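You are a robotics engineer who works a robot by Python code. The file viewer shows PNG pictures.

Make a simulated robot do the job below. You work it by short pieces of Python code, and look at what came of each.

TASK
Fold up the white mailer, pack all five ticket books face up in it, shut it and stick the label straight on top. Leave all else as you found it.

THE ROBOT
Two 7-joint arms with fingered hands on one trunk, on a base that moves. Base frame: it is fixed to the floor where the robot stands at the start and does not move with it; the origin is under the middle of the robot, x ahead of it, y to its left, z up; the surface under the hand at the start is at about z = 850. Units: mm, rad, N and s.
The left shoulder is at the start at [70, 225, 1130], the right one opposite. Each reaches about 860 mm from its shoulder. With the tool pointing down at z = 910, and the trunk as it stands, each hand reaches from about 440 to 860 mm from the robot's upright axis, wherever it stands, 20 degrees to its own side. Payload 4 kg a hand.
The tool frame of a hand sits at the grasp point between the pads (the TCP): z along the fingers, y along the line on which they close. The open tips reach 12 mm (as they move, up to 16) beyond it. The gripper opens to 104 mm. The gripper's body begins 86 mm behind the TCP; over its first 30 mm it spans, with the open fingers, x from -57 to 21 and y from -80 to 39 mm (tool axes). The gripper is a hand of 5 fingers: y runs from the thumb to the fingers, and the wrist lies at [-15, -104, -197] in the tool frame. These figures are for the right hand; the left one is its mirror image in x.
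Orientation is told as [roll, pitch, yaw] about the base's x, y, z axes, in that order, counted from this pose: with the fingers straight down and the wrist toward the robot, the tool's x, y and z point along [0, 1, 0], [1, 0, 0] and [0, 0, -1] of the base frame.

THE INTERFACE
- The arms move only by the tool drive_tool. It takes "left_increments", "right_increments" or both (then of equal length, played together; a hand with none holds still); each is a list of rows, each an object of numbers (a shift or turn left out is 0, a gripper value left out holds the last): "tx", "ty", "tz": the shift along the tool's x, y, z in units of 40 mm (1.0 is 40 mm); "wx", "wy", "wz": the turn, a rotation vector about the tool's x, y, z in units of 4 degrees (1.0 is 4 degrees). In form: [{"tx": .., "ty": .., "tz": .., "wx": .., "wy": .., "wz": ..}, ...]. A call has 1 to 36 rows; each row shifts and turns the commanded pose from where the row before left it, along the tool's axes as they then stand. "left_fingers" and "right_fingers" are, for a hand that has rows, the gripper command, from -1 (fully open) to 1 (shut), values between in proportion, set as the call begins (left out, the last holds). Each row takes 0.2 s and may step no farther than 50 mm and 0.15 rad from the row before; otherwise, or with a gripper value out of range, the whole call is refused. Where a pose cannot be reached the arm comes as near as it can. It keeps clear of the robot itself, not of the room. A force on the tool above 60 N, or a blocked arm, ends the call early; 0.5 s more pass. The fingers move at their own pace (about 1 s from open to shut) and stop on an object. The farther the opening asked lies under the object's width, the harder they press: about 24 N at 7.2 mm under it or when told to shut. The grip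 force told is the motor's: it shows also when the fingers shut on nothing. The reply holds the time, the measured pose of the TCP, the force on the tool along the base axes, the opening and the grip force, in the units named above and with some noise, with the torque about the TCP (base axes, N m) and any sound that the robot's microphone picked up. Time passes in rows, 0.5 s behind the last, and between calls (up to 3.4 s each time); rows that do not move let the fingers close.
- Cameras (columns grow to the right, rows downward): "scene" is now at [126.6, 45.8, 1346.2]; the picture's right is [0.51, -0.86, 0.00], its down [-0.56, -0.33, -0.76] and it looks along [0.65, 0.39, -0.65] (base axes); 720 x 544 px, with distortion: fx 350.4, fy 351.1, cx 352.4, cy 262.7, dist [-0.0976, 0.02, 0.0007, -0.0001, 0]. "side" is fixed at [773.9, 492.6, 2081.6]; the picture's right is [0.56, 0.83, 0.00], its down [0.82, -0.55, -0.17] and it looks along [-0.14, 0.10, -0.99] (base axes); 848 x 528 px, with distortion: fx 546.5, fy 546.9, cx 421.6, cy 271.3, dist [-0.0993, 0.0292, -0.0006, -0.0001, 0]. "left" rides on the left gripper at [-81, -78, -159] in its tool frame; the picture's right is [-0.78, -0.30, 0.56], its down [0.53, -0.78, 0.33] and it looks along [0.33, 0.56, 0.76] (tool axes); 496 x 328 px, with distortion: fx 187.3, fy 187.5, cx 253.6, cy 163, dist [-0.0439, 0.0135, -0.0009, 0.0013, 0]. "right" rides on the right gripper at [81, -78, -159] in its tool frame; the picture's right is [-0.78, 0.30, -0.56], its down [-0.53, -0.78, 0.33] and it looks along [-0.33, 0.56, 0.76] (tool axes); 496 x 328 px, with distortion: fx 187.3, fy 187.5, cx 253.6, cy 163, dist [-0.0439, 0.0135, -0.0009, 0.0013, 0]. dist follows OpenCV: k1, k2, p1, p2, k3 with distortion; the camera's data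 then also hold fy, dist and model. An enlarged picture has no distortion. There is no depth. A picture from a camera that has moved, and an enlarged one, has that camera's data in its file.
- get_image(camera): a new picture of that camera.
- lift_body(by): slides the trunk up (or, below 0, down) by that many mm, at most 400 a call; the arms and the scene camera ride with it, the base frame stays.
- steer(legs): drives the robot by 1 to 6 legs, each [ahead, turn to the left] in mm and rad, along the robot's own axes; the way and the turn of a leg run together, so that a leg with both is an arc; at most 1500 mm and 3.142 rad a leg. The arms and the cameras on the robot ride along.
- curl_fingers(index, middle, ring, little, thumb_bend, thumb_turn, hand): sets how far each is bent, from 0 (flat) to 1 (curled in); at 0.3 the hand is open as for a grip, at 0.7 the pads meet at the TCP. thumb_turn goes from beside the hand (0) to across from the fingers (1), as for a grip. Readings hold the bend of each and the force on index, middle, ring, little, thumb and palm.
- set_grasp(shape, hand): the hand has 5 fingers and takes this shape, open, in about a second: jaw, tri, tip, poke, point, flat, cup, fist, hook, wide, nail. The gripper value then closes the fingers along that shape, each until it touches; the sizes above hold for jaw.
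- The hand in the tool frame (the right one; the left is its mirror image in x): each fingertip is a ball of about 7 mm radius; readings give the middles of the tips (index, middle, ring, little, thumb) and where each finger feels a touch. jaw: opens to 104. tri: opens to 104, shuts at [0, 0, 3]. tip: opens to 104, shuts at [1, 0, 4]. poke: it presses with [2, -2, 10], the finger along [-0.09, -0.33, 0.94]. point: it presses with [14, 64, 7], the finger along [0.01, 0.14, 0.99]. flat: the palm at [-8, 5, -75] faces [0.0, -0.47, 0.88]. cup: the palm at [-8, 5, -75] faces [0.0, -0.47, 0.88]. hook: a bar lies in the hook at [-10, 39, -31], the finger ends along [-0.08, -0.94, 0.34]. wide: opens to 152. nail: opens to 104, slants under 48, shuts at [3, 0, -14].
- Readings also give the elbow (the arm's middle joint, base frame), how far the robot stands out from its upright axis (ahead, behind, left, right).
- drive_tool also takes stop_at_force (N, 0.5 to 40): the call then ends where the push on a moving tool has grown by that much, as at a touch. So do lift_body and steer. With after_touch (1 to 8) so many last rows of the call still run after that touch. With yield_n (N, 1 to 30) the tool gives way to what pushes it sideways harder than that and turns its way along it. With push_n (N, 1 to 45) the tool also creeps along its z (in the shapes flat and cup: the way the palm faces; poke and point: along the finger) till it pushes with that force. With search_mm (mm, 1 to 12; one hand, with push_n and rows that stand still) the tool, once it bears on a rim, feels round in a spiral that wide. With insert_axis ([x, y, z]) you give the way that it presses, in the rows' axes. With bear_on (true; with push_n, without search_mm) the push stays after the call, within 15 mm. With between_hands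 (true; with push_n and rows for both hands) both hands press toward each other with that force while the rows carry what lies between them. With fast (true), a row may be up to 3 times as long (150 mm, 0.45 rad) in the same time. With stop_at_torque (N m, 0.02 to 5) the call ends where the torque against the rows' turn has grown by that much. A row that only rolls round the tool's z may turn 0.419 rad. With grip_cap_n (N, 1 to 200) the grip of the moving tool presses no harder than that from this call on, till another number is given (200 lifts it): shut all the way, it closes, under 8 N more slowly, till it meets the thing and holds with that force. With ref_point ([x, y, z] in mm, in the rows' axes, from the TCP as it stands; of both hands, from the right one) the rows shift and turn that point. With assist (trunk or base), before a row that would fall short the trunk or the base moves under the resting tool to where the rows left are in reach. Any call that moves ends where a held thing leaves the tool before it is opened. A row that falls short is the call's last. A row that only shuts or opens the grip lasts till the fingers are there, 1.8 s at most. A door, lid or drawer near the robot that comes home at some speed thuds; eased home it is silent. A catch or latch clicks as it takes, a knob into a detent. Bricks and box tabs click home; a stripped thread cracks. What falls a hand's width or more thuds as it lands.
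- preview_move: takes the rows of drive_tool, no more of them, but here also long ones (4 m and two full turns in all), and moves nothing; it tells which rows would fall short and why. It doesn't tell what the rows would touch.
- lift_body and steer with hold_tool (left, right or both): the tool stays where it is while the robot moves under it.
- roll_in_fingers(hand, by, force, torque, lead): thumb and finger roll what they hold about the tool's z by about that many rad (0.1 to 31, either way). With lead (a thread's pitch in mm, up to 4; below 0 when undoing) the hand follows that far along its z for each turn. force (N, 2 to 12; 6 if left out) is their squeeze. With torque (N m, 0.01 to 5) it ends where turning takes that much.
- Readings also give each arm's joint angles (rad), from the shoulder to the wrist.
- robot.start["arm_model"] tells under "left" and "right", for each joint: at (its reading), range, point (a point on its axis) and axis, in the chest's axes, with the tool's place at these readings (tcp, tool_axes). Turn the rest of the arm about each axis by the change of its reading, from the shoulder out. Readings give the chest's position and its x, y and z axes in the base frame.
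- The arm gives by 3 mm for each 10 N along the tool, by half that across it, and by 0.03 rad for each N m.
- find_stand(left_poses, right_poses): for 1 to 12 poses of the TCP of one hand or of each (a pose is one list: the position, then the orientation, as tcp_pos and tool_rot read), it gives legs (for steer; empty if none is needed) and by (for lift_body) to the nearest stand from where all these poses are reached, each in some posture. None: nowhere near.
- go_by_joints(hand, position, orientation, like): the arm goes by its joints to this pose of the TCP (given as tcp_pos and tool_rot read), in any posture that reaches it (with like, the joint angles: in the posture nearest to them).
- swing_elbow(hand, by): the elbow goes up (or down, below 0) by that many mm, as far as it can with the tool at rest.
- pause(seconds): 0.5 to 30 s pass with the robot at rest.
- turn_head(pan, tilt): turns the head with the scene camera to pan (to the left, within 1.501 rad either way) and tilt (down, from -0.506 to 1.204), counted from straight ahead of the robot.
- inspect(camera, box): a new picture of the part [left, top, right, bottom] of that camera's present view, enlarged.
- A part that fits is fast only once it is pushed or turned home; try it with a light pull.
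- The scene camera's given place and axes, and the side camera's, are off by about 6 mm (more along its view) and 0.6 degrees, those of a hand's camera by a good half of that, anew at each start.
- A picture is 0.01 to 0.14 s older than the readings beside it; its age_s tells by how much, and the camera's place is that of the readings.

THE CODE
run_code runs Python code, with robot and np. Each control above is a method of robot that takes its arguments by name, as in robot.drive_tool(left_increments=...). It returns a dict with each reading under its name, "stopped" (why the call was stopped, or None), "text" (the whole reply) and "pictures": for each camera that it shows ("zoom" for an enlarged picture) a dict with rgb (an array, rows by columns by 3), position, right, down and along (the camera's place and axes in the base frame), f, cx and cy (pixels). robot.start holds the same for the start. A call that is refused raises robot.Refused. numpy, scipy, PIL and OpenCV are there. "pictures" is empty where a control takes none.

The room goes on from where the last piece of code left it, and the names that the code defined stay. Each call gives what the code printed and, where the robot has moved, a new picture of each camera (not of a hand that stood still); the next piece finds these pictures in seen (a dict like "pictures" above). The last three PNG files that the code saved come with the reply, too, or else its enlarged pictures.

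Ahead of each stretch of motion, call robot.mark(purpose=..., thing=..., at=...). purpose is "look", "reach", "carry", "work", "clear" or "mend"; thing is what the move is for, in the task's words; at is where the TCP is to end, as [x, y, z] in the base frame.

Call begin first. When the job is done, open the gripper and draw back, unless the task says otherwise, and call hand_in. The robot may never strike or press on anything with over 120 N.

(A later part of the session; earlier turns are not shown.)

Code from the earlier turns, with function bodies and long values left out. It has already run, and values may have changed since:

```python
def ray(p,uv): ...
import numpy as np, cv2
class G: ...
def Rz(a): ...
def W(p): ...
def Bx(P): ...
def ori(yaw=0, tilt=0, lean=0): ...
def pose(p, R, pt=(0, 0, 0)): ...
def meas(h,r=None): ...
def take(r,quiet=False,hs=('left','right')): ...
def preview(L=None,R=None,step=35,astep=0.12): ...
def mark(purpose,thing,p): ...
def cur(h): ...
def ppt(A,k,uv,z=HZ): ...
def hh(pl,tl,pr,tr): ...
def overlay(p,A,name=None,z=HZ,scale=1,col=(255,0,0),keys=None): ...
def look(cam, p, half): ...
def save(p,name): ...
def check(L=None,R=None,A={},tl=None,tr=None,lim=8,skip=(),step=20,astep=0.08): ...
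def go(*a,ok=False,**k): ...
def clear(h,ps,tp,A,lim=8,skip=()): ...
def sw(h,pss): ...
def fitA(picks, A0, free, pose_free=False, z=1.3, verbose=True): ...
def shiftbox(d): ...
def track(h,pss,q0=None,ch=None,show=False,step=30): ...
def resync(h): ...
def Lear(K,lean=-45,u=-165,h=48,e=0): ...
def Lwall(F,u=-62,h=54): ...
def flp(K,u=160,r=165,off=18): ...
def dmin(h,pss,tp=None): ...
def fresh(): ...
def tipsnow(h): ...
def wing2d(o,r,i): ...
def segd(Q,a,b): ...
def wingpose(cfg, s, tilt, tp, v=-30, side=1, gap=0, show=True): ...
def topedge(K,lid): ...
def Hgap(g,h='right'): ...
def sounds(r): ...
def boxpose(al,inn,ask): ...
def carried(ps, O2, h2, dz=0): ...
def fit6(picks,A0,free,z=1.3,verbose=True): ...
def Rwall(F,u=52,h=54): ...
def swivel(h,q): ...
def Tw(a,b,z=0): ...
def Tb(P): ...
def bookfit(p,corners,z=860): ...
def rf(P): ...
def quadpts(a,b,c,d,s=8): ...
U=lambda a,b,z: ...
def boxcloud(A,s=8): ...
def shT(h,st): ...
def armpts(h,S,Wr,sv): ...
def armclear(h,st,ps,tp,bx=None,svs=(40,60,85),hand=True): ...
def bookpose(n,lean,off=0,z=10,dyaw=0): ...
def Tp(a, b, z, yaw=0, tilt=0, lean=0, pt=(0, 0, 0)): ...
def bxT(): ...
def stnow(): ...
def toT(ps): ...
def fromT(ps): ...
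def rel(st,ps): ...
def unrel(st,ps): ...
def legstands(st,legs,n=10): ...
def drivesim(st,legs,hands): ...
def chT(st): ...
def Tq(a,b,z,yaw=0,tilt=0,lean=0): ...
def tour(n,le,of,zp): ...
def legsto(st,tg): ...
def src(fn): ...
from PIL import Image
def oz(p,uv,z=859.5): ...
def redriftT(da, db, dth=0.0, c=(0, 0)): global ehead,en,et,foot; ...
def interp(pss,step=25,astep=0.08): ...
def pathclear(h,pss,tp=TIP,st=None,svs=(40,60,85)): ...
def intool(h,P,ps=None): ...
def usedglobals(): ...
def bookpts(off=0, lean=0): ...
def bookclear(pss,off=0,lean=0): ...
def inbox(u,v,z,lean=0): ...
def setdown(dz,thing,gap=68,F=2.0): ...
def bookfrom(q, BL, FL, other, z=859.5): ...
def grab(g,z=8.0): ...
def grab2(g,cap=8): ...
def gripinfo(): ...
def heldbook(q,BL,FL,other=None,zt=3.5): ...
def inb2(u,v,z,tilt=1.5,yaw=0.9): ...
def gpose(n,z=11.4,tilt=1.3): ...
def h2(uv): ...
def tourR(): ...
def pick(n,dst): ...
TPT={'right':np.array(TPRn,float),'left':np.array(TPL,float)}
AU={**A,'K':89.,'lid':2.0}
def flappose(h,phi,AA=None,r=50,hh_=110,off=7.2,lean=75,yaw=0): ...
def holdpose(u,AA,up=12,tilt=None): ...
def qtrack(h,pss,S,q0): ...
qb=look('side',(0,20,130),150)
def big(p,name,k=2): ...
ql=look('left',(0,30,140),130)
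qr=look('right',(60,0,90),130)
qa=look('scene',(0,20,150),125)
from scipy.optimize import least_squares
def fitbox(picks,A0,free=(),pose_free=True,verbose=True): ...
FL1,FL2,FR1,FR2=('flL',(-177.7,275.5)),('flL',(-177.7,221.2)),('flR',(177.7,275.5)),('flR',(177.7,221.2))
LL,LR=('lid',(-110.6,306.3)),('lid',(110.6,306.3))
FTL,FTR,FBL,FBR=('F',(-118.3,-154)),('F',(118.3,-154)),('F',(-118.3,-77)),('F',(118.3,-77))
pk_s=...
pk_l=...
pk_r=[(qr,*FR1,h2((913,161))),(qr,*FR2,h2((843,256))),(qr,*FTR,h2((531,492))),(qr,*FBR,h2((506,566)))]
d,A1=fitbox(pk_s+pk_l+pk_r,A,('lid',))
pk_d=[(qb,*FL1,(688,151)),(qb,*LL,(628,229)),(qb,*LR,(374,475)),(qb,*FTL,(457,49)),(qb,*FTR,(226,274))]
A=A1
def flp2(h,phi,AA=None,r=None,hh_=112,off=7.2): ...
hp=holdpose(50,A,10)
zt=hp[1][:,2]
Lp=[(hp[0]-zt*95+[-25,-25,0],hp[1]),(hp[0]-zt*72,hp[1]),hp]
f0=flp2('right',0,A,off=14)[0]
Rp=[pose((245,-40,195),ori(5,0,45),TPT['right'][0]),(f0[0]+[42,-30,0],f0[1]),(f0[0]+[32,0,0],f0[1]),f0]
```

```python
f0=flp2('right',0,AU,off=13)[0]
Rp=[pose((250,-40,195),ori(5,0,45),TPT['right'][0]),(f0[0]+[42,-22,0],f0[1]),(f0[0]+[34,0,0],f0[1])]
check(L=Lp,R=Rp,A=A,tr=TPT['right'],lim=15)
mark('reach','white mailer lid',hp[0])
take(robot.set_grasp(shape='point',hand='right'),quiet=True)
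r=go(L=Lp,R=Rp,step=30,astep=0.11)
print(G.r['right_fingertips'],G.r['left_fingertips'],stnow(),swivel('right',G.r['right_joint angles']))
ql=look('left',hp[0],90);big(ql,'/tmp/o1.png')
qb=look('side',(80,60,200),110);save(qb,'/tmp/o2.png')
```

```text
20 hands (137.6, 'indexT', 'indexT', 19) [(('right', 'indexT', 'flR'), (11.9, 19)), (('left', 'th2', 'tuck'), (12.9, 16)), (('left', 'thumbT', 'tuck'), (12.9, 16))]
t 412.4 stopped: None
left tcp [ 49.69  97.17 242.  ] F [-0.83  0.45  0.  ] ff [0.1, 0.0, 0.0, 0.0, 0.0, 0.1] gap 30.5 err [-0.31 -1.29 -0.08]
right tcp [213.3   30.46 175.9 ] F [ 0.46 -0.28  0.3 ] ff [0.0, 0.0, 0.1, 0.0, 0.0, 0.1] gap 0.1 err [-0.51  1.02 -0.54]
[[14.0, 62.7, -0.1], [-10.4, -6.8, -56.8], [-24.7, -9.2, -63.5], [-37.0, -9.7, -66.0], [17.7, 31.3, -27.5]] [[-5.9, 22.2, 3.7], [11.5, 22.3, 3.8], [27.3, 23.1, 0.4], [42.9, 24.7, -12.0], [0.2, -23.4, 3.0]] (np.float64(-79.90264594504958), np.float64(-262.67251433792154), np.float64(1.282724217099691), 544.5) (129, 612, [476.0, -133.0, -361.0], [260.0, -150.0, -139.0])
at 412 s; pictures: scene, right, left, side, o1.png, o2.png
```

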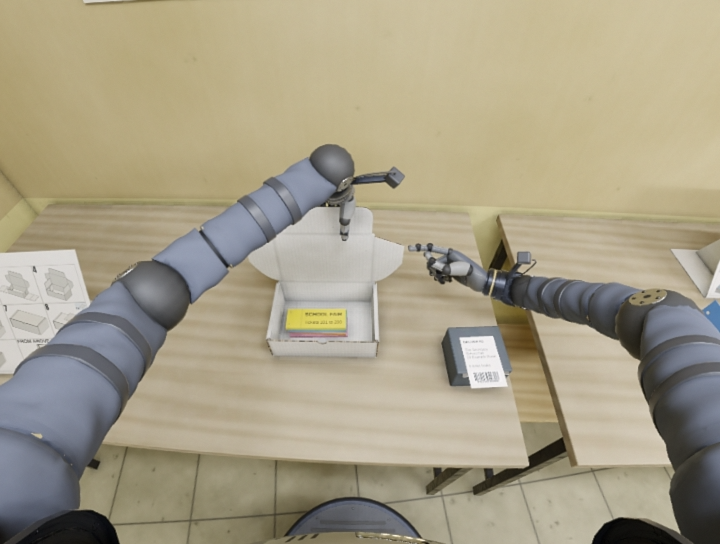

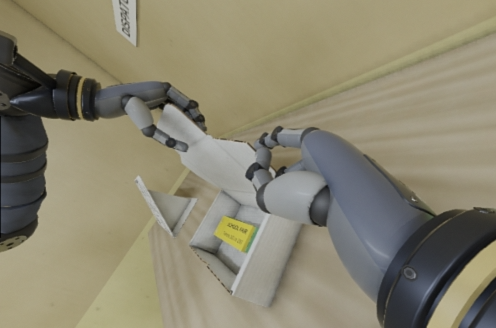

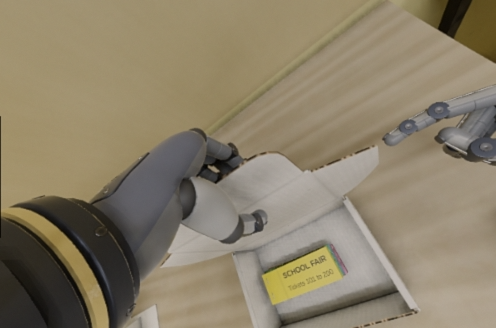

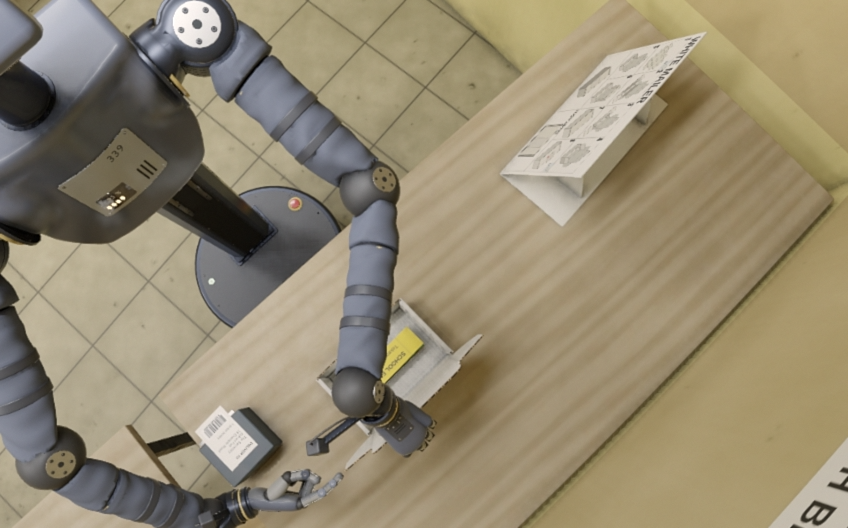

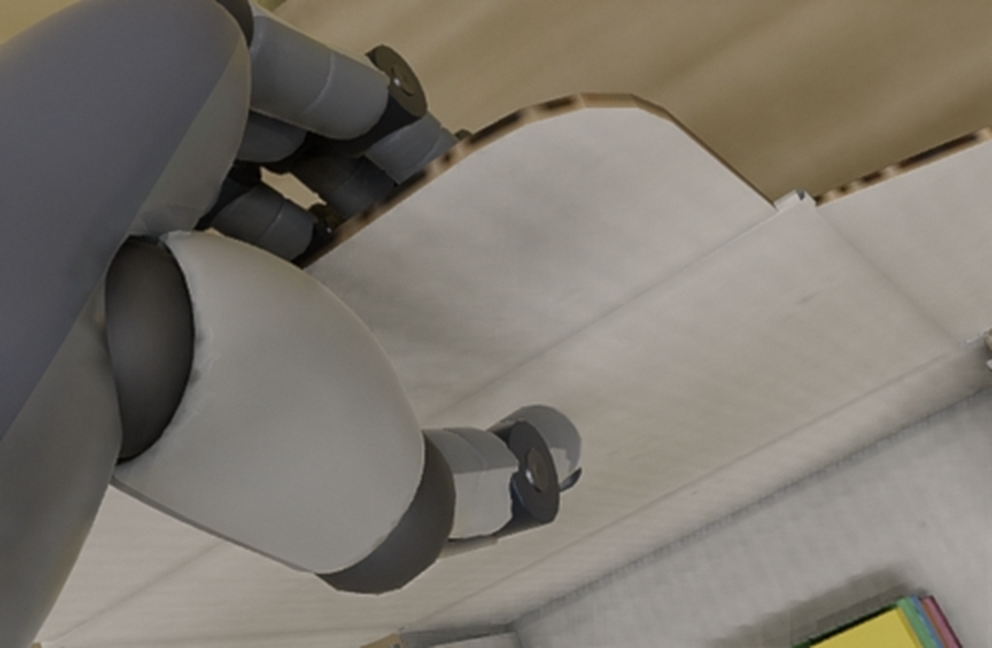

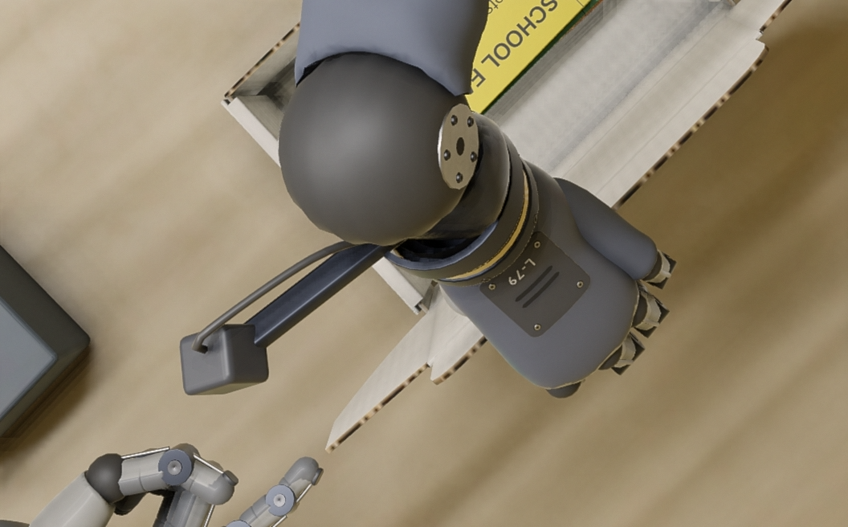

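```python
mark('work','white mailer lid',holdpose(50,AU,10)[0])
Lp=[holdpose(50,{**A,'lid':x},10) for x in (-4,-2,0,2)]
r=go(L=Lp,lf=1,step=5,hold=5,ok=True);print(G.r['left_touch'],G.r['left_gripper_force'])
r=go(L=[cur('left')],hold=7,push_n=12,bear_on=True,ok=True);print(G.r['left_touch'],G.r['left_gripper_force'],G.r['left_moment'])
qb=look('side',(80,40,150),150);overlay(qb,AU,'/tmp/o2.png')
qa=look('scene',(40,20,150),125);overlay(qa,AU,'/tmp/o1.png')
```

```text
t 414.8 stopped: None
left tcp [ 49.9   77.03 243.7 ] F [-0.59  0.71  0.6 ] ff [13.1, 3.4, 3.7, 1.1, 20.8, 0.0] gap 0.8 err [-0.1  -0.63  0.4 ]
[[-7.1, 1.2, 4.0], [10.5, 0.8, 2.3], [27.2, 0.6, -0.9], [42.4, 0.7, -11.7], [-0.3, -0.9, 1.5]] 24.7
t 416.8 stopped: None
left tcp [ 51.23  78.22 241.6 ] F [-0.74 -0.17 11.7 ] ff [14.2, 3.4, 4.6, 1.3, 22.8, 0.0] gap 0.8 err [ 1.23  0.56 -1.7 ]
[[-4.9, 1.9, 4.2], [10.8, 0.8, 2.6], [28.5, 1.5, 0.1], [43.5, 0.8, -12.9], [0.0, -1.6, 1.6]] 23.9 [0.01, 0.0, -0.14]
at 417 s; pictures: scene, left, side, o2.png, o1.png
```

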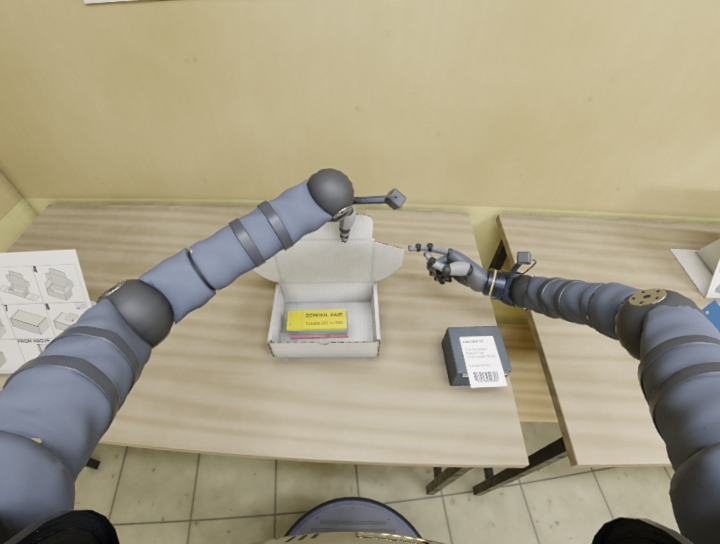

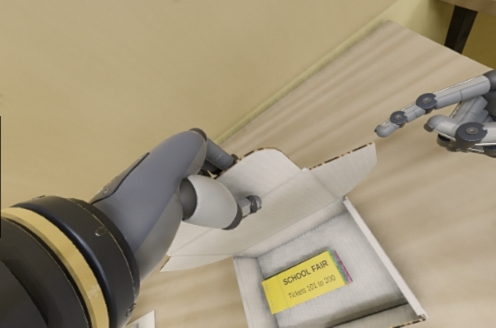

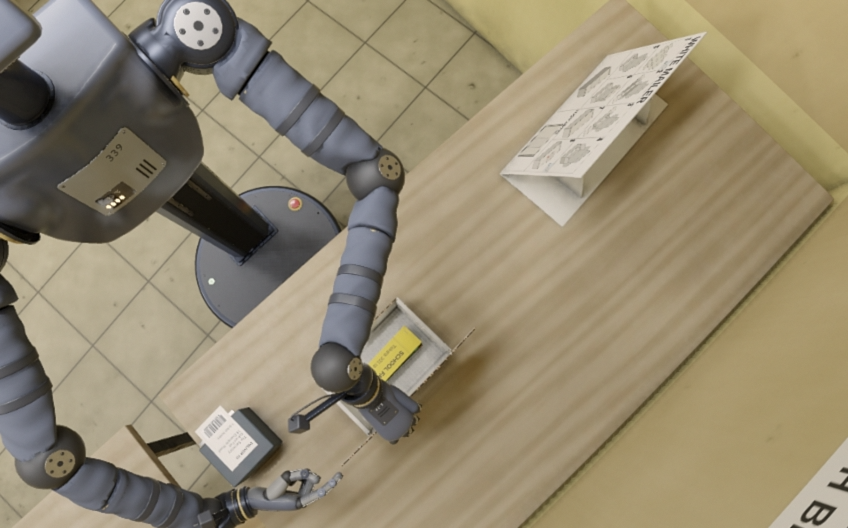

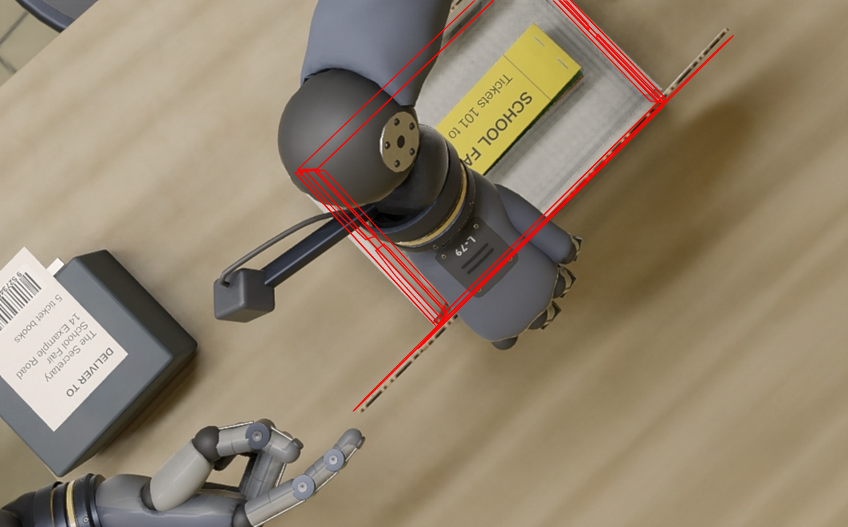

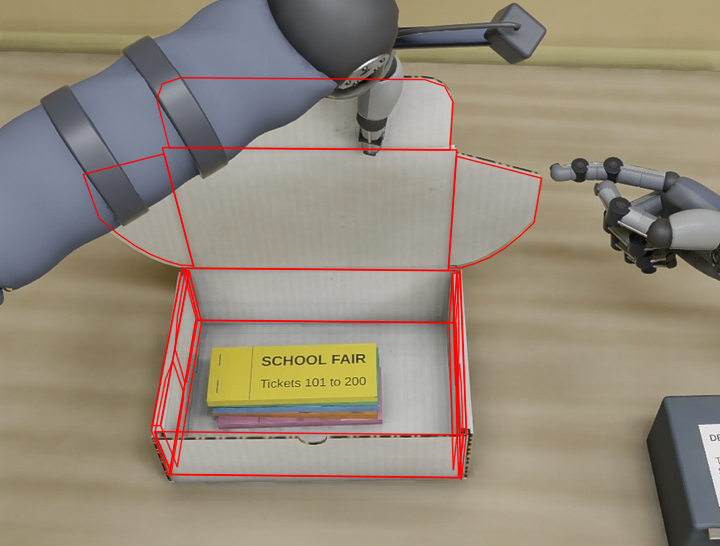

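```python
pk=[(qa,*FR1,(543,175)),(qa,*FR2,(537,219)),(qa,*FTL,(157,436)),(qa,*FTR,(472,432)),(qa,*LR,(456,147)),(qb,*FL1,(727,30)),(qb,*FR1,(361,411))]
d,A1=fitbox(pk,AU,('lid',))
shiftbox(d);AU=A1;print(bxT())
P=np.array(G.r['left_touch']);P0_,R_=meas('left',G.r);print(Bx(P0_+P@R_.T).round(1),ppt(AU,'tuck',(50,316)))
phis=[0,10,20,32,45,60,75,90,105,120,135,150,162,170]
f0=flp2('right',0,AU,off=13)[0];SW=[flp2('right',p,AU)[0] for p in phis]
print(cur('right')[0],f0[0]);check(R=[f0],A=AU,lim=15);print(track('right',[f0]+SW)[0])
```

```text
d [ 2.48 -1.17  1.46] {'lid': np.float64(1.8)} res [1.3 2.6 1.5 2.5 0.8 0.5 3.8]
(np.float64(3.4332252716949454), np.float64(299.31507503331073), np.float64(2.939184109606071))
[[ 55.7  80.  237.5]
 [ 40.   79.3 239. ]
 [ 22.3  80.6 241.4]
 [  7.2  80.1 254.3]
 [ 50.7  76.6 240. ]] [ 50.    75.99 239.97]
[212.04  25.23 176.44] [179.81  29.77 176.4 ]
2 hands (103.3, 'indexT', 'indexT', 1) [(('right', 'index2', 'flR'), (3.0, 1)), (('right', 'indexT', 'flR'), (3.8, 0)), (('right', 'index3', 'flR'), (4.3, 1)), (('right', 'thumbT', 'flR'), (13.4, 1)), (('right', 'th2', 'flR'), (13.4, 1)), (('right', 'index1', 'flR'), (13.5, 1))]
[(0, 3, 0.63), (0, 4, 0.72), (0, 7, 0.75), (0, 7, 0.78), (0, 7, 0.87), (0, 7, 1.03), (0, 7, 1.06), (0, 7, 1.1), (0, 2, 1.11), (0, 2, 1.09), (0, 2, 1.06), (0, 2, 1.03), (0, 2, 0.99), (0, 2, 0.97), (0, 2, 0.95)]
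at 417 s; pictures: none, as the robot has not moved
```

```python
mark('work','white mailer lid flap',SW[-1][0])
r=go(R=[(f0[0]+[18,2,0],f0[1]),f0]+SW[:6+1],step=9,astep=0.06,ok=True)
print(G.r['right_touch'],G.r['left_ft_force'],G.r['left_moment'],Bx(G.r['left_tcp_pos']).round(1),sounds(r))
AA={**AU,'flR':75}
qb=look('side',(80,40,150),130);overlay(qb,AA,'/tmp/o2.png')
qa=look('scene',(60,20,150),110);overlay(qa,AA,'/tmp/o1.png')
```

```text
t 419.8 stopped: None
right tcp [133.16 -31.83 177.6 ] F [ 1.39  0.84 -0.1 ] ff [2.1, 0.0, 0.1, 0.0, 0.0, 0.0] gap 95.8 err [ 0.72 -0.03  2.07]
[[14.6, 59.7, 6.2], None, None, None, None] [-0.9, 1.7, 12.0] [0.04, 0.01, -0.14] [ 50.4  77.8 241.4] []
at 420 s; pictures: scene, right, side, o2.png, o1.png
```

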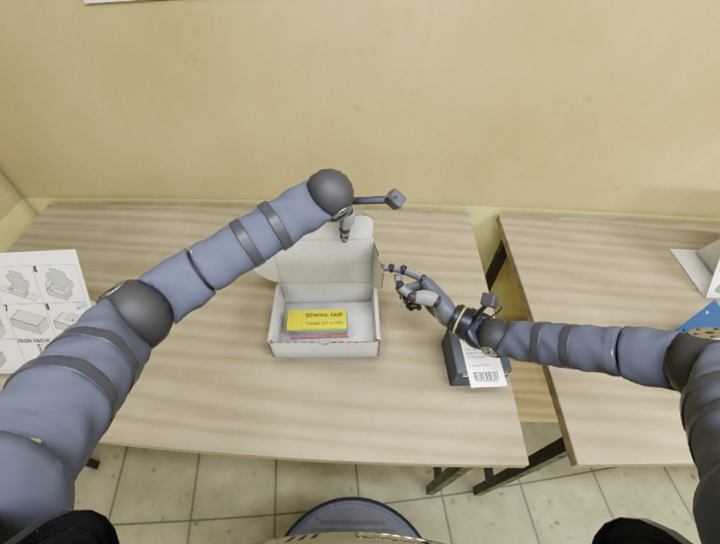

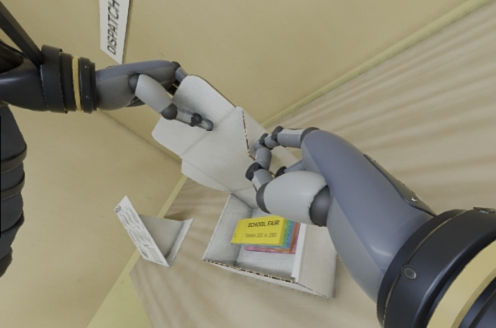

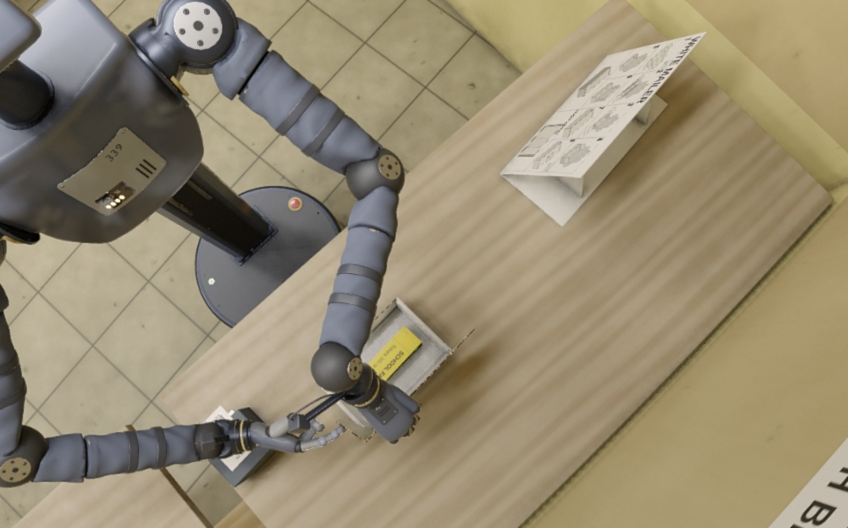

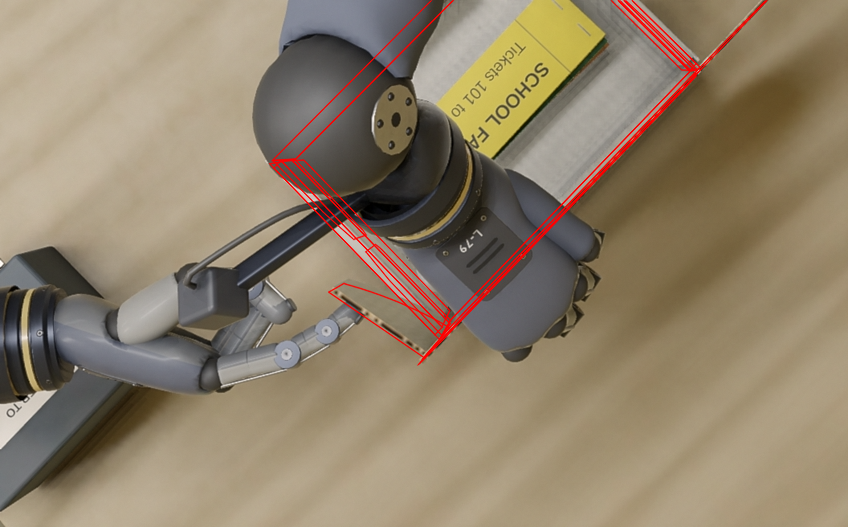

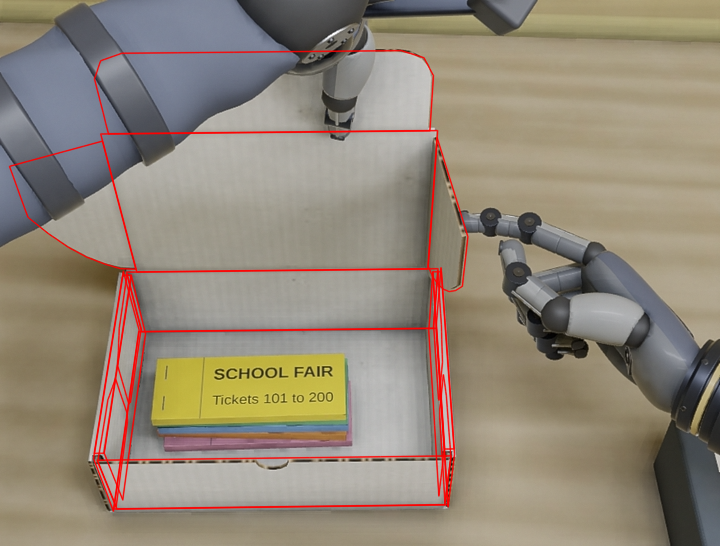

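```python
print(G.r['right_fingertips'],G.r['right_shape'])
r=go(R=SW[7:],step=9,astep=0.06,ok=True)
print(G.r['right_touch'],G.r['left_ft_force'],G.r['left_moment'],Bx(G.r['left_tcp_pos']).round(1),sounds(r))
AA={**AU,'flR':170}
qb=look('right',(80,70,180),110);overlay(qb,AA,'/tmp/o2.png',scale=2)
qa=look('scene',(60,20,150),110);overlay(qa,AA,'/tmp/o1.png')
ql=look('left',(80,70,200),80);big(ql,'/tmp/o3.png')
```

```text
[[14.1, 60.7, -0.2], [-10.4, -6.8, -56.8], [-24.7, -9.2, -63.5], [-37.0, -9.7, -66.0], [17.7, 31.3, -27.5]] point
t 422.4 stopped: None
right tcp [ 62.8   -5.43 176.4 ] F [-0.46 -1.74  0.1 ] ff [1.3, 0.0, 0.0, 0.1, 0.1, 0.0] gap 95.8 err [-1.93 -1.82  0.46]
[[9.2, 69.3, 4.1], None, None, None, None] [1.3, 1.4, 11.4] [0.04, -0.03, -0.11] [ 48.7  77.2 242.2] []
at 422 s; pictures: scene, right, side, o2.png, o1.png, o3.png
```

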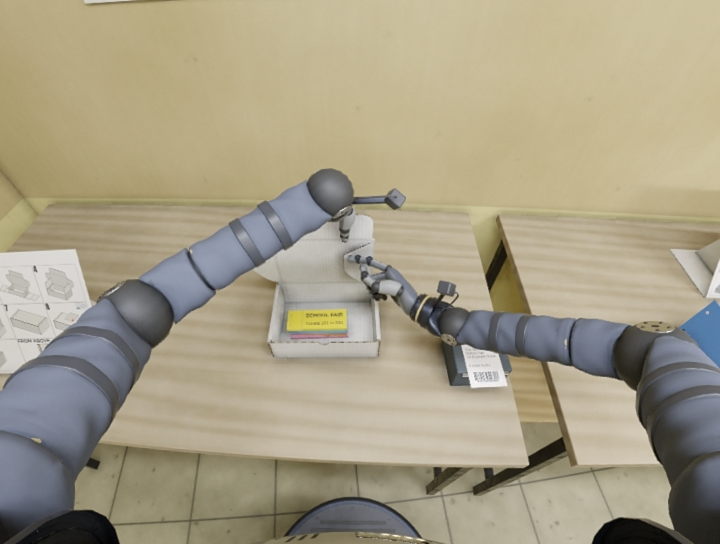

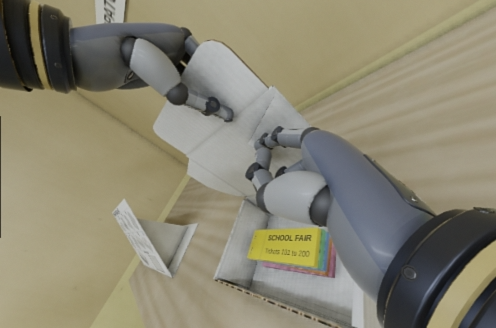

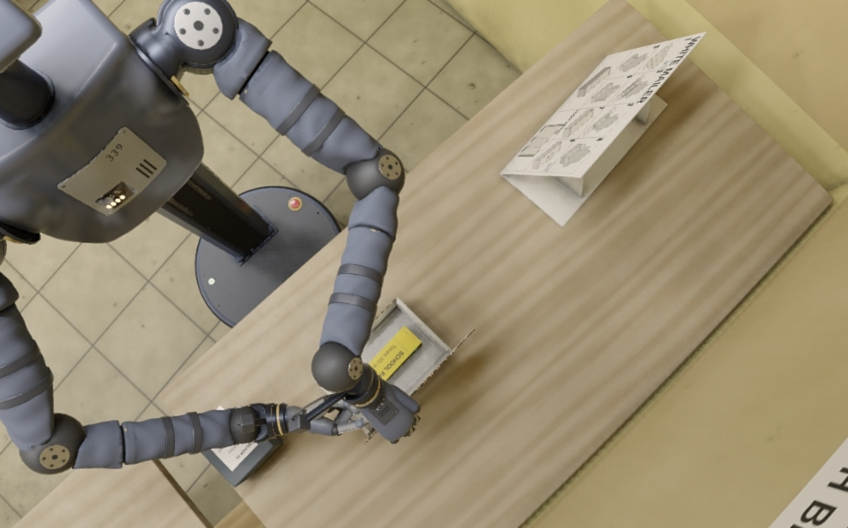

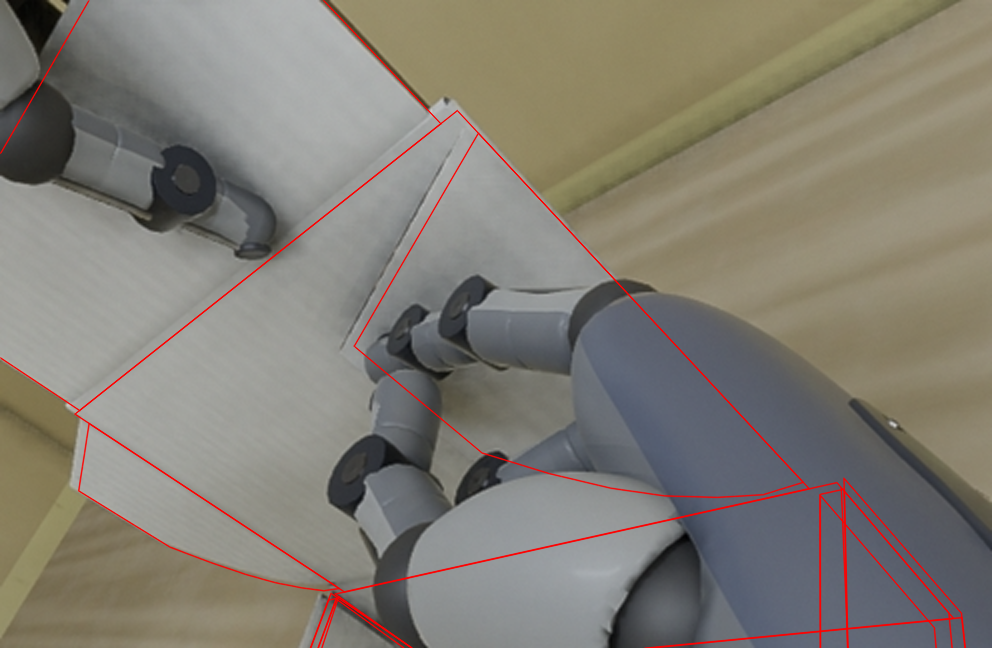

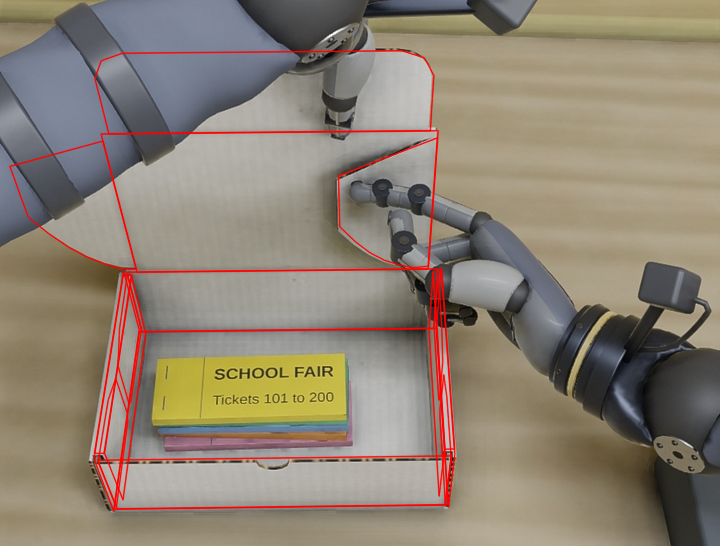

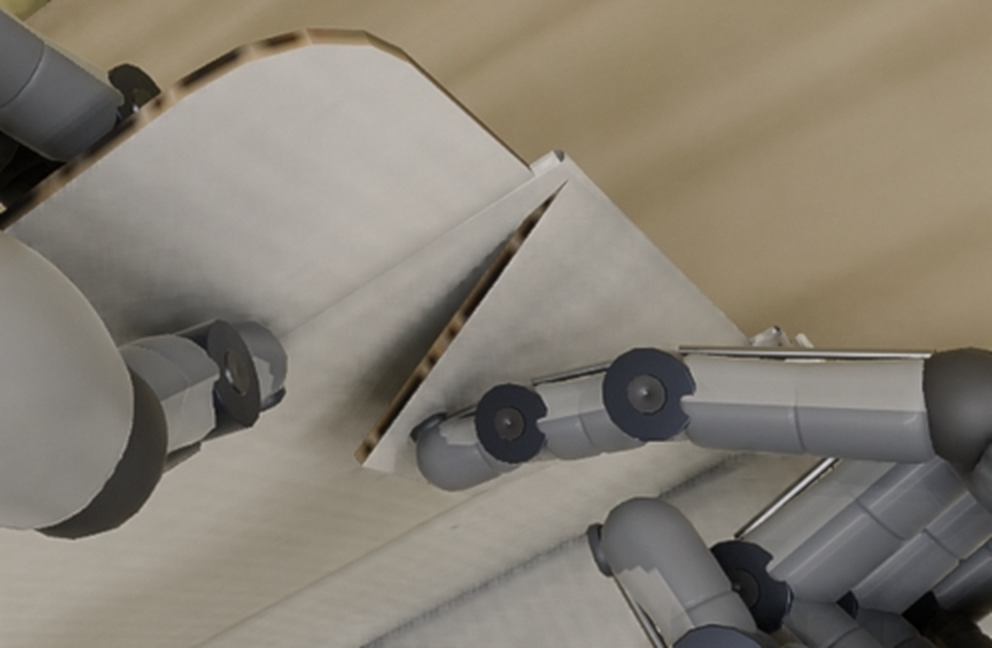

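```python
pk=[(ql,*FR1,h2((363,460))),(qb,*FR1,h2((343,345))),(qa,*FR1,(337,178)),(ql,*LR,h2((560,155))),(qb,*LR,h2((447,102))),(qb,*LL,h2((68,405))),(qa,*LR,(437,129))]
d,A1=fitbox(pk,{**AU,'flR':170},('flR',))
c1=cur('right');dv=float(np.clip((175-A1['flR'])*0.87,0,6));print(dv)
r=go(R=[(c1[0]+[0,dv,0],c1[1])],step=3,hold=1,ok=True);print(G.r['right_touch'],G.r['right_finger forces'])
ql=look('left',(80,70,200),80);big(ql,'/tmp/o3.png')
mark('clear','white mailer lid flap',flp2('right',70,AU,off=14)[0][0])
r=go(R=[flp2('right',p,AU)[0] for p in (160,145,125,105,90)]+[flp2('right',72,AU,off=14)[0]],step=14,astep=0.06,ok=True)
qb=look('side',(110,40,170),60);overlay(qb,{**AU,'flR':90},'/tmp/o2.png')
qa=look('scene',(100,40,150),75);overlay(qa,{**AU,'flR':90},'/tmp/o1.png')
```

```text
d [-1.42  1.42 -0.37] {'flR': np.float64(166.4)} res [1.6 3.1 0.7 0.5 2.4 3.9 0.7]
6.0
t 423.3 stopped: None
right tcp [ 63.8    1.51 177.4 ] F [-0.18 -1.39  0.5 ] ff [1.3, 0.0, 0.1, 0.0, 0.0, 0.0] gap 95.8 err [-0.93 -0.88  1.46]
[[10.3, 68.6, 4.1], None, None, None, None] [1.3, 0.0, 0.1, 0.0, 0.0, 0.0]
t 425.8 stopped: None
right tcp [142.37 -27.17 175.9 ] F [-0.45 -0.21 -0.6 ] ff [0.0, 0.1, 0.1, 0.0, 0.1, 0.0] gap 95.8 err [1.13 1.37 0.32]
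at 426 s; pictures: scene, right, side, o3.png, o2.png, o1.png
```

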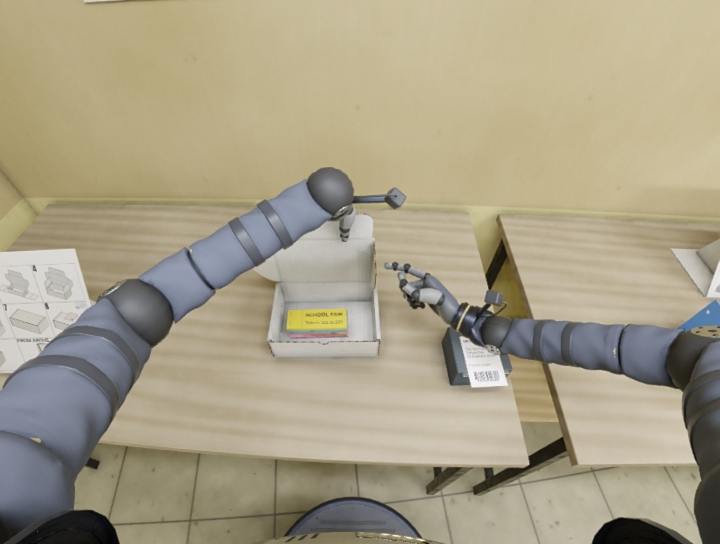

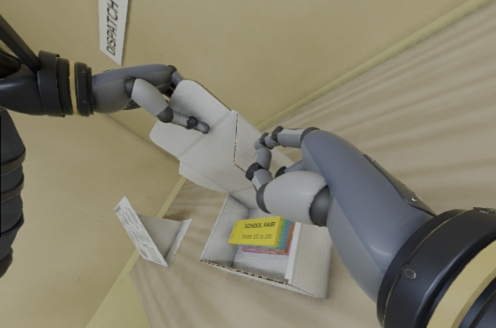

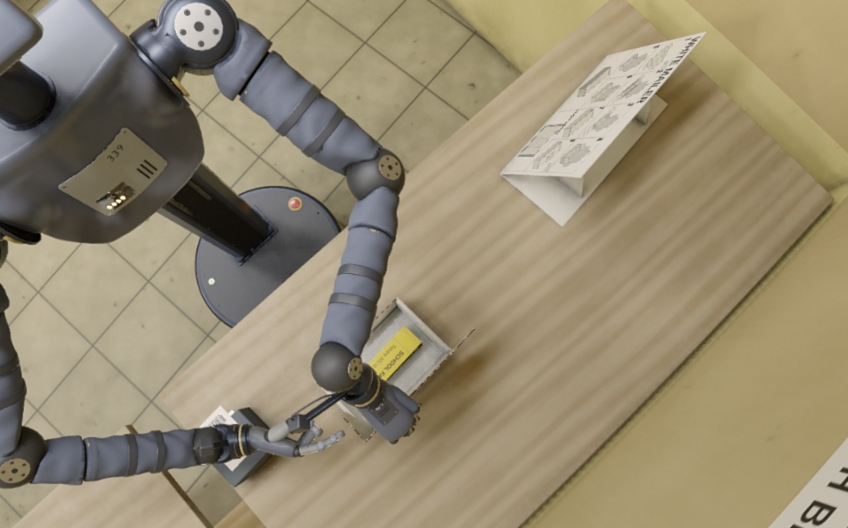

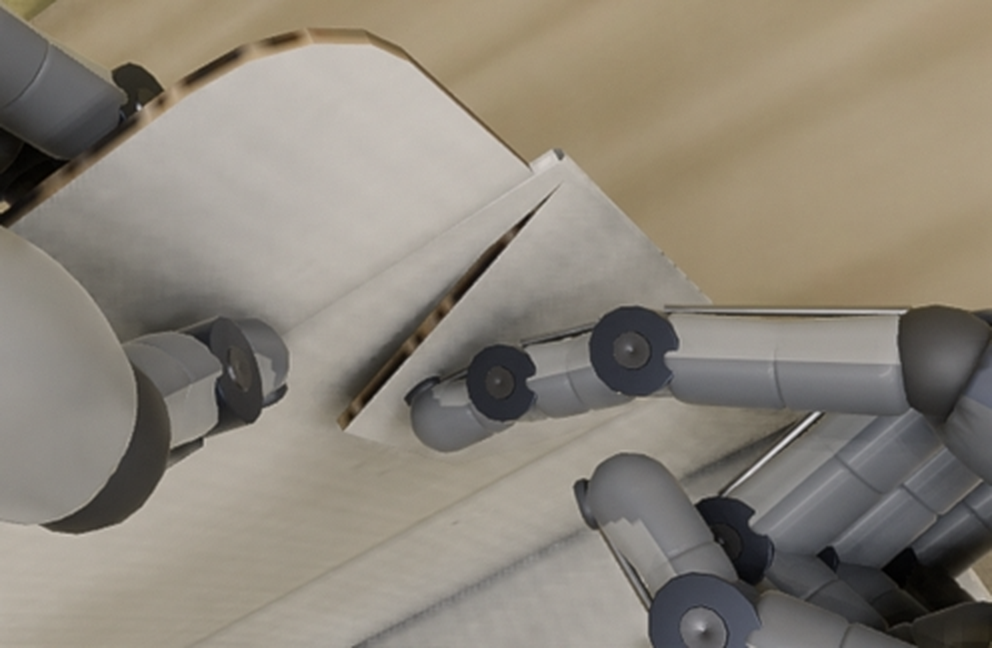

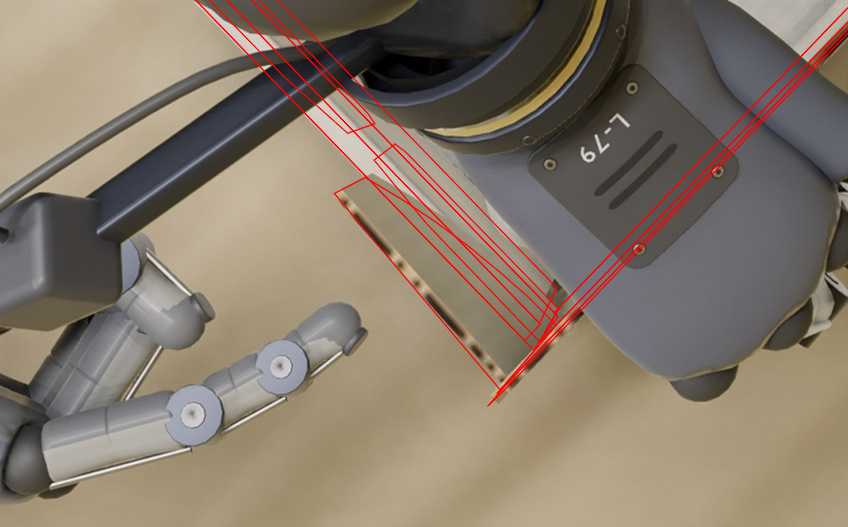

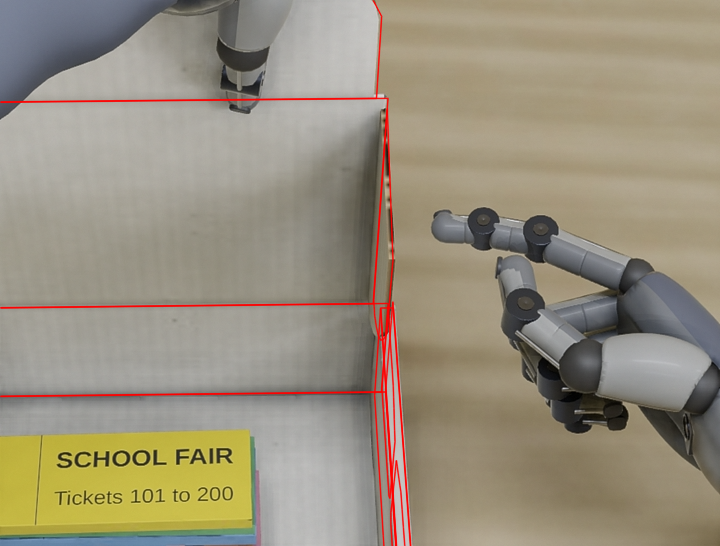

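```python
AU={**AU,'flR':90.}
resync('left');resync('right')
cL=cur('left');print(cL[0],Bx(G.r['left_tcp_pos']))
TRI={'left':np.array([[-9.5,20.3,4.1],[8.6,20.4,3.3],[25.2,-6.9,-55.9],[36.4,-7.8,-61.3],[-0.7,-20.7,2.7]])};TRI['right']=TRI['left']*[-1,1,1]
AB={**AU,'lid':-2.}
L1=[(np.r_[cL[0][:2],244],cL[1]),(np.r_[cL[0][:2]+[-8,5],270],cL[1]),pose((10,82,312),ori(0,0,-4)),pose((-90,60,325),ori(0,0,-22)),pose((-200,20,290),ori(0,0,-45))]
R1=[pose((165,-25,215),ori(0,0,68)),pose((150,15,300),ori(0,0,35)),pose((90,55,335),ori(0,0,12))]
check(L=L1,R=R1,A=AB,tl=Hgap(30,'left'),lim=15);print(track('left',L1)[0],track('right',R1)[0])
hp=holdpose(-50,AB,10);zt=hp[1][:,2]
R2=[(hp[0]-zt*88+[25,-5,0],hp[1]),(hp[0]-zt*70,hp[1]),hp]
f0=flp2('left',0,AU,off=13)[0];L2=[(f0[0]+[-45,-10,25],ori(-10,0,-74)),(f0[0]+[-34,2,0],f0[1])]
o,qq_=track('right',R1);print(track('right',R2,q0=qq_)[0],sw('right',R2));o,qq_=track('left',L1);print(track('left',L2,q0=qq_)[0],sw('left',L2))
for p in L2: print(armclear('left',stnow(),toT(p),TPT['left'],bxT(),(30,60,90,130)))
for p in R2: print(armclear('right',stnow(),toT(p),TRI['right'],bxT(),(30,60,90),hand=False),clear('right',p,TRI['right'],AB,15))
preview(L=L1+L2,R=R1+R2)
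```

```text
left aim - reading [-1.2  0.4 -6.5]
right aim - reading [-1.1 -1.2  0.2]
[ 50.02  76.66 235.01] [ 51.2  76.3 241.5]
16 hands (98.0, 'th2', 'indexT', 0) [(('left', 'ringT', 'tuck'), (2.3, 6)), (('left', 'middleT', 'tuck'), (2.6, 6)), (('left', 'littleT', 'tuck'), (4.5, 0)), (('left', 'indexT', 'tuck'), (4.8, 0)), (('left', 'index3', 'tuck'), (5.7, 0)), (('left', 'ring3', 'tuck'), (5.7, 7)), (('left', 'little3', 'tuck'), (5.8, 0)), (('left', 'middle3', 'tuck'), (6.2, 6))]
[(0, 6, 0.65), (0, 6, 0.65), (0, 6, 0.71), (0, 4, 0.8), (0, 4, 0.86)] [(0, 4, 0.87), (0, 4, 0.69), (0, 6, 0.8)]
[(0, 2, 0.34), (0, 2, 0.24), (0, 2, 0.23)] [578, 595, 599]
[(0, 6, 0.71), (11, 4, 0.06)] [597, 647]
{'L': 595, 'card': 44, 'disp': 505, 'table': 196, 'box': 31}
{'L': 645, 'card': 29, 'disp': 490, 'table': 137, 'box': 13}
{'L': 576, 'card': 523, 'disp': 276, 'table': 345, 'box': 209} {}
{'L': 593, 'card': 492, 'disp': 286, 'table': 351, 'box': 194} {('th2', 'tuck'): 12.5, ('thumbT', 'tuck'): 12.5}
{'L': 597, 'card': 464, 'disp': 258, 'table': 321, 'box': 136} {('ring2', 'tuck'): -9.9, ('little2', 'tuck'): -9.2, ('ring3', 'tuck'): -7.2, ('little3', 'tuck'): -6.9, ('ringT', 'tuck'): -3.1, ('littleT', 'tuck'): -1.2, ('thumbT', 'tuck'): 10.2}
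17 rows: every row is in reach
left fingertips at the last pose, as now bent (base frame): [[724.0, 629.0, 1035.0], [724.0, 632.0, 1018.0], [723.0, 636.0, 1001.0], [723.0, 650.0, 988.0], [712.0, 632.0, 1029.0]]
right fingertips at the last pose, as now bent (base frame): [[868.0, 510.0, 1089.0], [807.0, 474.0, 1149.0], [809.0, 458.0, 1155.0], [810.0, 447.0, 1159.0], [837.0, 508.0, 1117.0]]
at 426 s; pictures: scene, side
```

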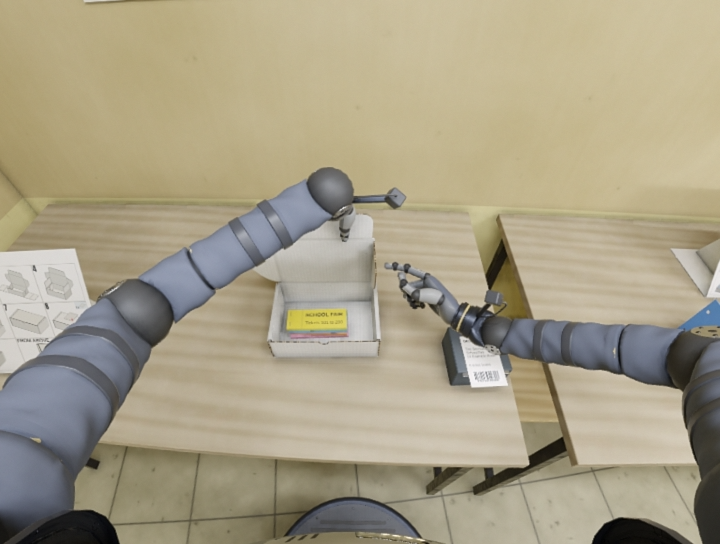

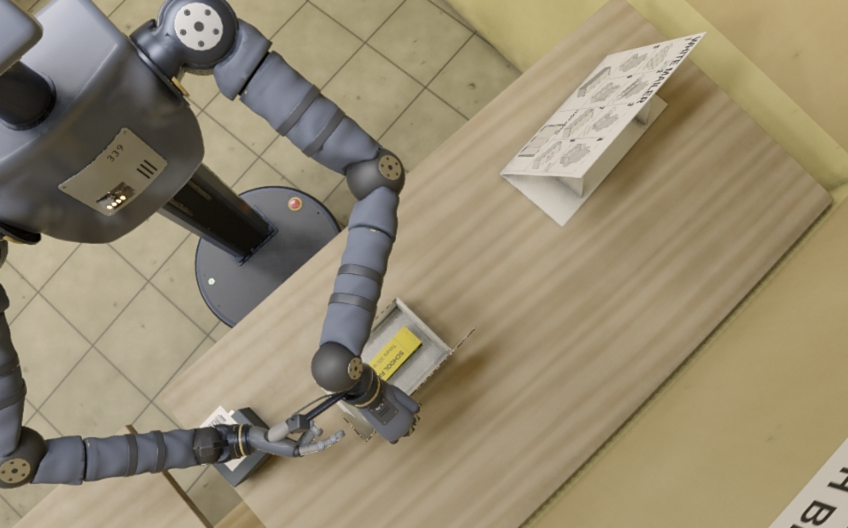

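```python
def flpL(phi,AA=None,off=7.2,hh_=112,r=None):
    r=np.interp(phi,[0,45],[54,49]) if r is None else r
    return flappose('left',phi,AA,r,hh_,off,lean=np.interp(phi,[0,60,150],[62,70,86]),yaw=8*max(0,1-max(phi,0)/45))
L1=[(np.r_[cL[0][:2],244],cL[1]),(np.r_[cL[0][:2]+[-6,8],272],cL[1]),pose((20,90,314),ori(0,0,-4)),pose((-90,62,325),ori(0,0,-20)),pose((-200,22,280),ori(0,0,-42))]
check(L=L1,R=R1,A=AB,tl=Hgap(36,'left'),lim=15)
f0=flpL(0,AU,off=15)[0];L2=[(f0[0]+[-42,-6,25],f0[1]),(f0[0]+[-34,2,0],f0[1])]
o,qq_=track('left',L1);SW=[flpL(p,AU)[0] for p in phis];print(track('left',L2+[f0]+SW,q0=qq_)[0],sw('left',L2+SW))
for p in L2+SW[::4]: print([armclear('left',stnow(),toT(p),TPT['left'],bxT(),(sv,),hand=False)['card'] for sv in (30,60,90,130)])
for phi in (0,20,45,90,150,174):
    ps_,AA=flpL(phi,AU);print(phi,clear('left',ps_,TPT['left'],AA,8),hh(ps_,TPT['left'],holdpose(-50,AU,10),Hgap(3,'right')))
print(clear('right',R2[-1],Hgap(34,'right'),AB,15))
```

```text
17 hands (96.6, 'th2', 'indexT', 0) [(('left', 'ringT', 'tuck'), (5.4, 8)), (('left', 'middleT', 'tuck'), (6.1, 8)), (('left', 'littleT', 'tuck'), (8.2, 0)), (('left', 'indexT', 'tuck'), (8.6, 0)), (('left', 'ring3', 'tuck'), (9.1, 8)), (('left', 'index3', 'tuck'), (9.4, 0)), (('left', 'little3', 'tuck'), (9.4, 0)), (('left', 'middle3', 'tuck'), (9.7, 8))]
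[(0, 6, 0.9), (0, 6, 0.9), (0, 6, 0.97), (0, 6, 0.98), (0, 5, 0.98), (0, 5, 0.98), (0, 5, 0.97), (0, 5, 0.97), (0, 5, 0.95), (0, 2, 0.96), (0, 2, 0.93), (0, 2, 0.89), (0, 2, 0.85), (0, 2, 0.81), (0, 2, 0.76), (0, 2, 0.75), (0, 2, 0.74)] [566, 581, 560, 549, 538, 525, 512, 507, 505, 505, 507, 512, 520, 530, 535, 539]
[77, 77, 77, 77]
[73, 73, 73, 73]
[107, 107, 107, 107]
[154, 154, 154, 154]
[188, 188, 188, 188]
[209, 209, 206, 207]
0 {('index2', 'flL'): -2.9, ('index3', 'flL'): -1.5, ('indexT', 'flL'): 0.6} (105.2, 'indexT', 'indexT')
20 {('index2', 'flL'): 0.6, ('indexT', 'flL'): 0.6, ('index3', 'flL'): 0.7} (104.7, 'indexT', 'indexT')
45 {('indexT', 'flL'): 0.5, ('index3', 'flL'): 2.1, ('index2', 'flL'): 4.9} (100.1, 'indexT', 'indexT')
90 {('indexT', 'flL'): 0.6, ('index3', 'flL'): 4.0} (80.4, 'indexT', 'th2')
150 {('indexT', 'flL'): 0.6, ('index3', 'flL'): 3.1} (45.1, 'indexT', 'th2')
174 {('indexT', 'flL'): 0.5, ('index3', 'flL'): 1.8, ('index2', 'flL'): 3.9, ('indexT', 'lid'): 5.6, ('index3', 'lid'): 6.4, ('index2', 'lid'): 7.7} (36.7, 'indexT', 'th2')
{('th2', 'tuck'): 13.7, ('thumbT', 'tuck'): 13.7}
at 426 s; pictures: none, as the robot has not moved
```

```python
mark('clear','white mailer lid',L1[-1][0])
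r=go(L=[(np.r_[cL[0][:2],241.5],cL[1])],lf=1-2*38/152,step=4,hold=1,ok=True);print(G.r['left_finger forces'],G.r['left_finger_gap'])
r=go(L=L1[1:],R=R1,step=26,astep=0.11)
qa=look('scene',(0,20,150),125);overlay(qa,AB,'/tmp/o1.png')
qb=look('side',(0,40,150),130);overlay(qb,AB,'/tmp/o2.png')
take(robot.set_grasp(shape='point',hand='left'),quiet=True);take(robot.set_grasp(shape='jaw',hand='right'),quiet=True)
```

```text
t 426.9 stopped: None
left tcp [ 49.58  78.36 241.2 ] F [-0.51 -0.51  0.3 ] ff [0.0, 0.0, 0.1, 0.1, 0.0, 0.0] gap 30.8 err [-0.44  1.7  -0.3 ]
[0.0, 0.0, 0.1, 0.1, 0.0, 0.0] 30.8
t 430.9 stopped: None
left tcp [-199.11   20.29  282.  ] F [ 0.33 -0.37  0.1 ] ff [0.1, 0.1, 0.0, 0.0, 0.0, 0.0] gap 38.6 err [ 0.89 -1.71  2.  ]
right tcp [ 89.18  56.77 334.7 ] F [-0.2   0.04 -0.2 ] ff [0.1, 0.0, 0.0, 0.0, 0.1, 0.1] gap 95.8 err [-0.82  1.77 -0.3 ]
at 434 s; pictures: scene, right, left, side, o1.png, o2.png
```

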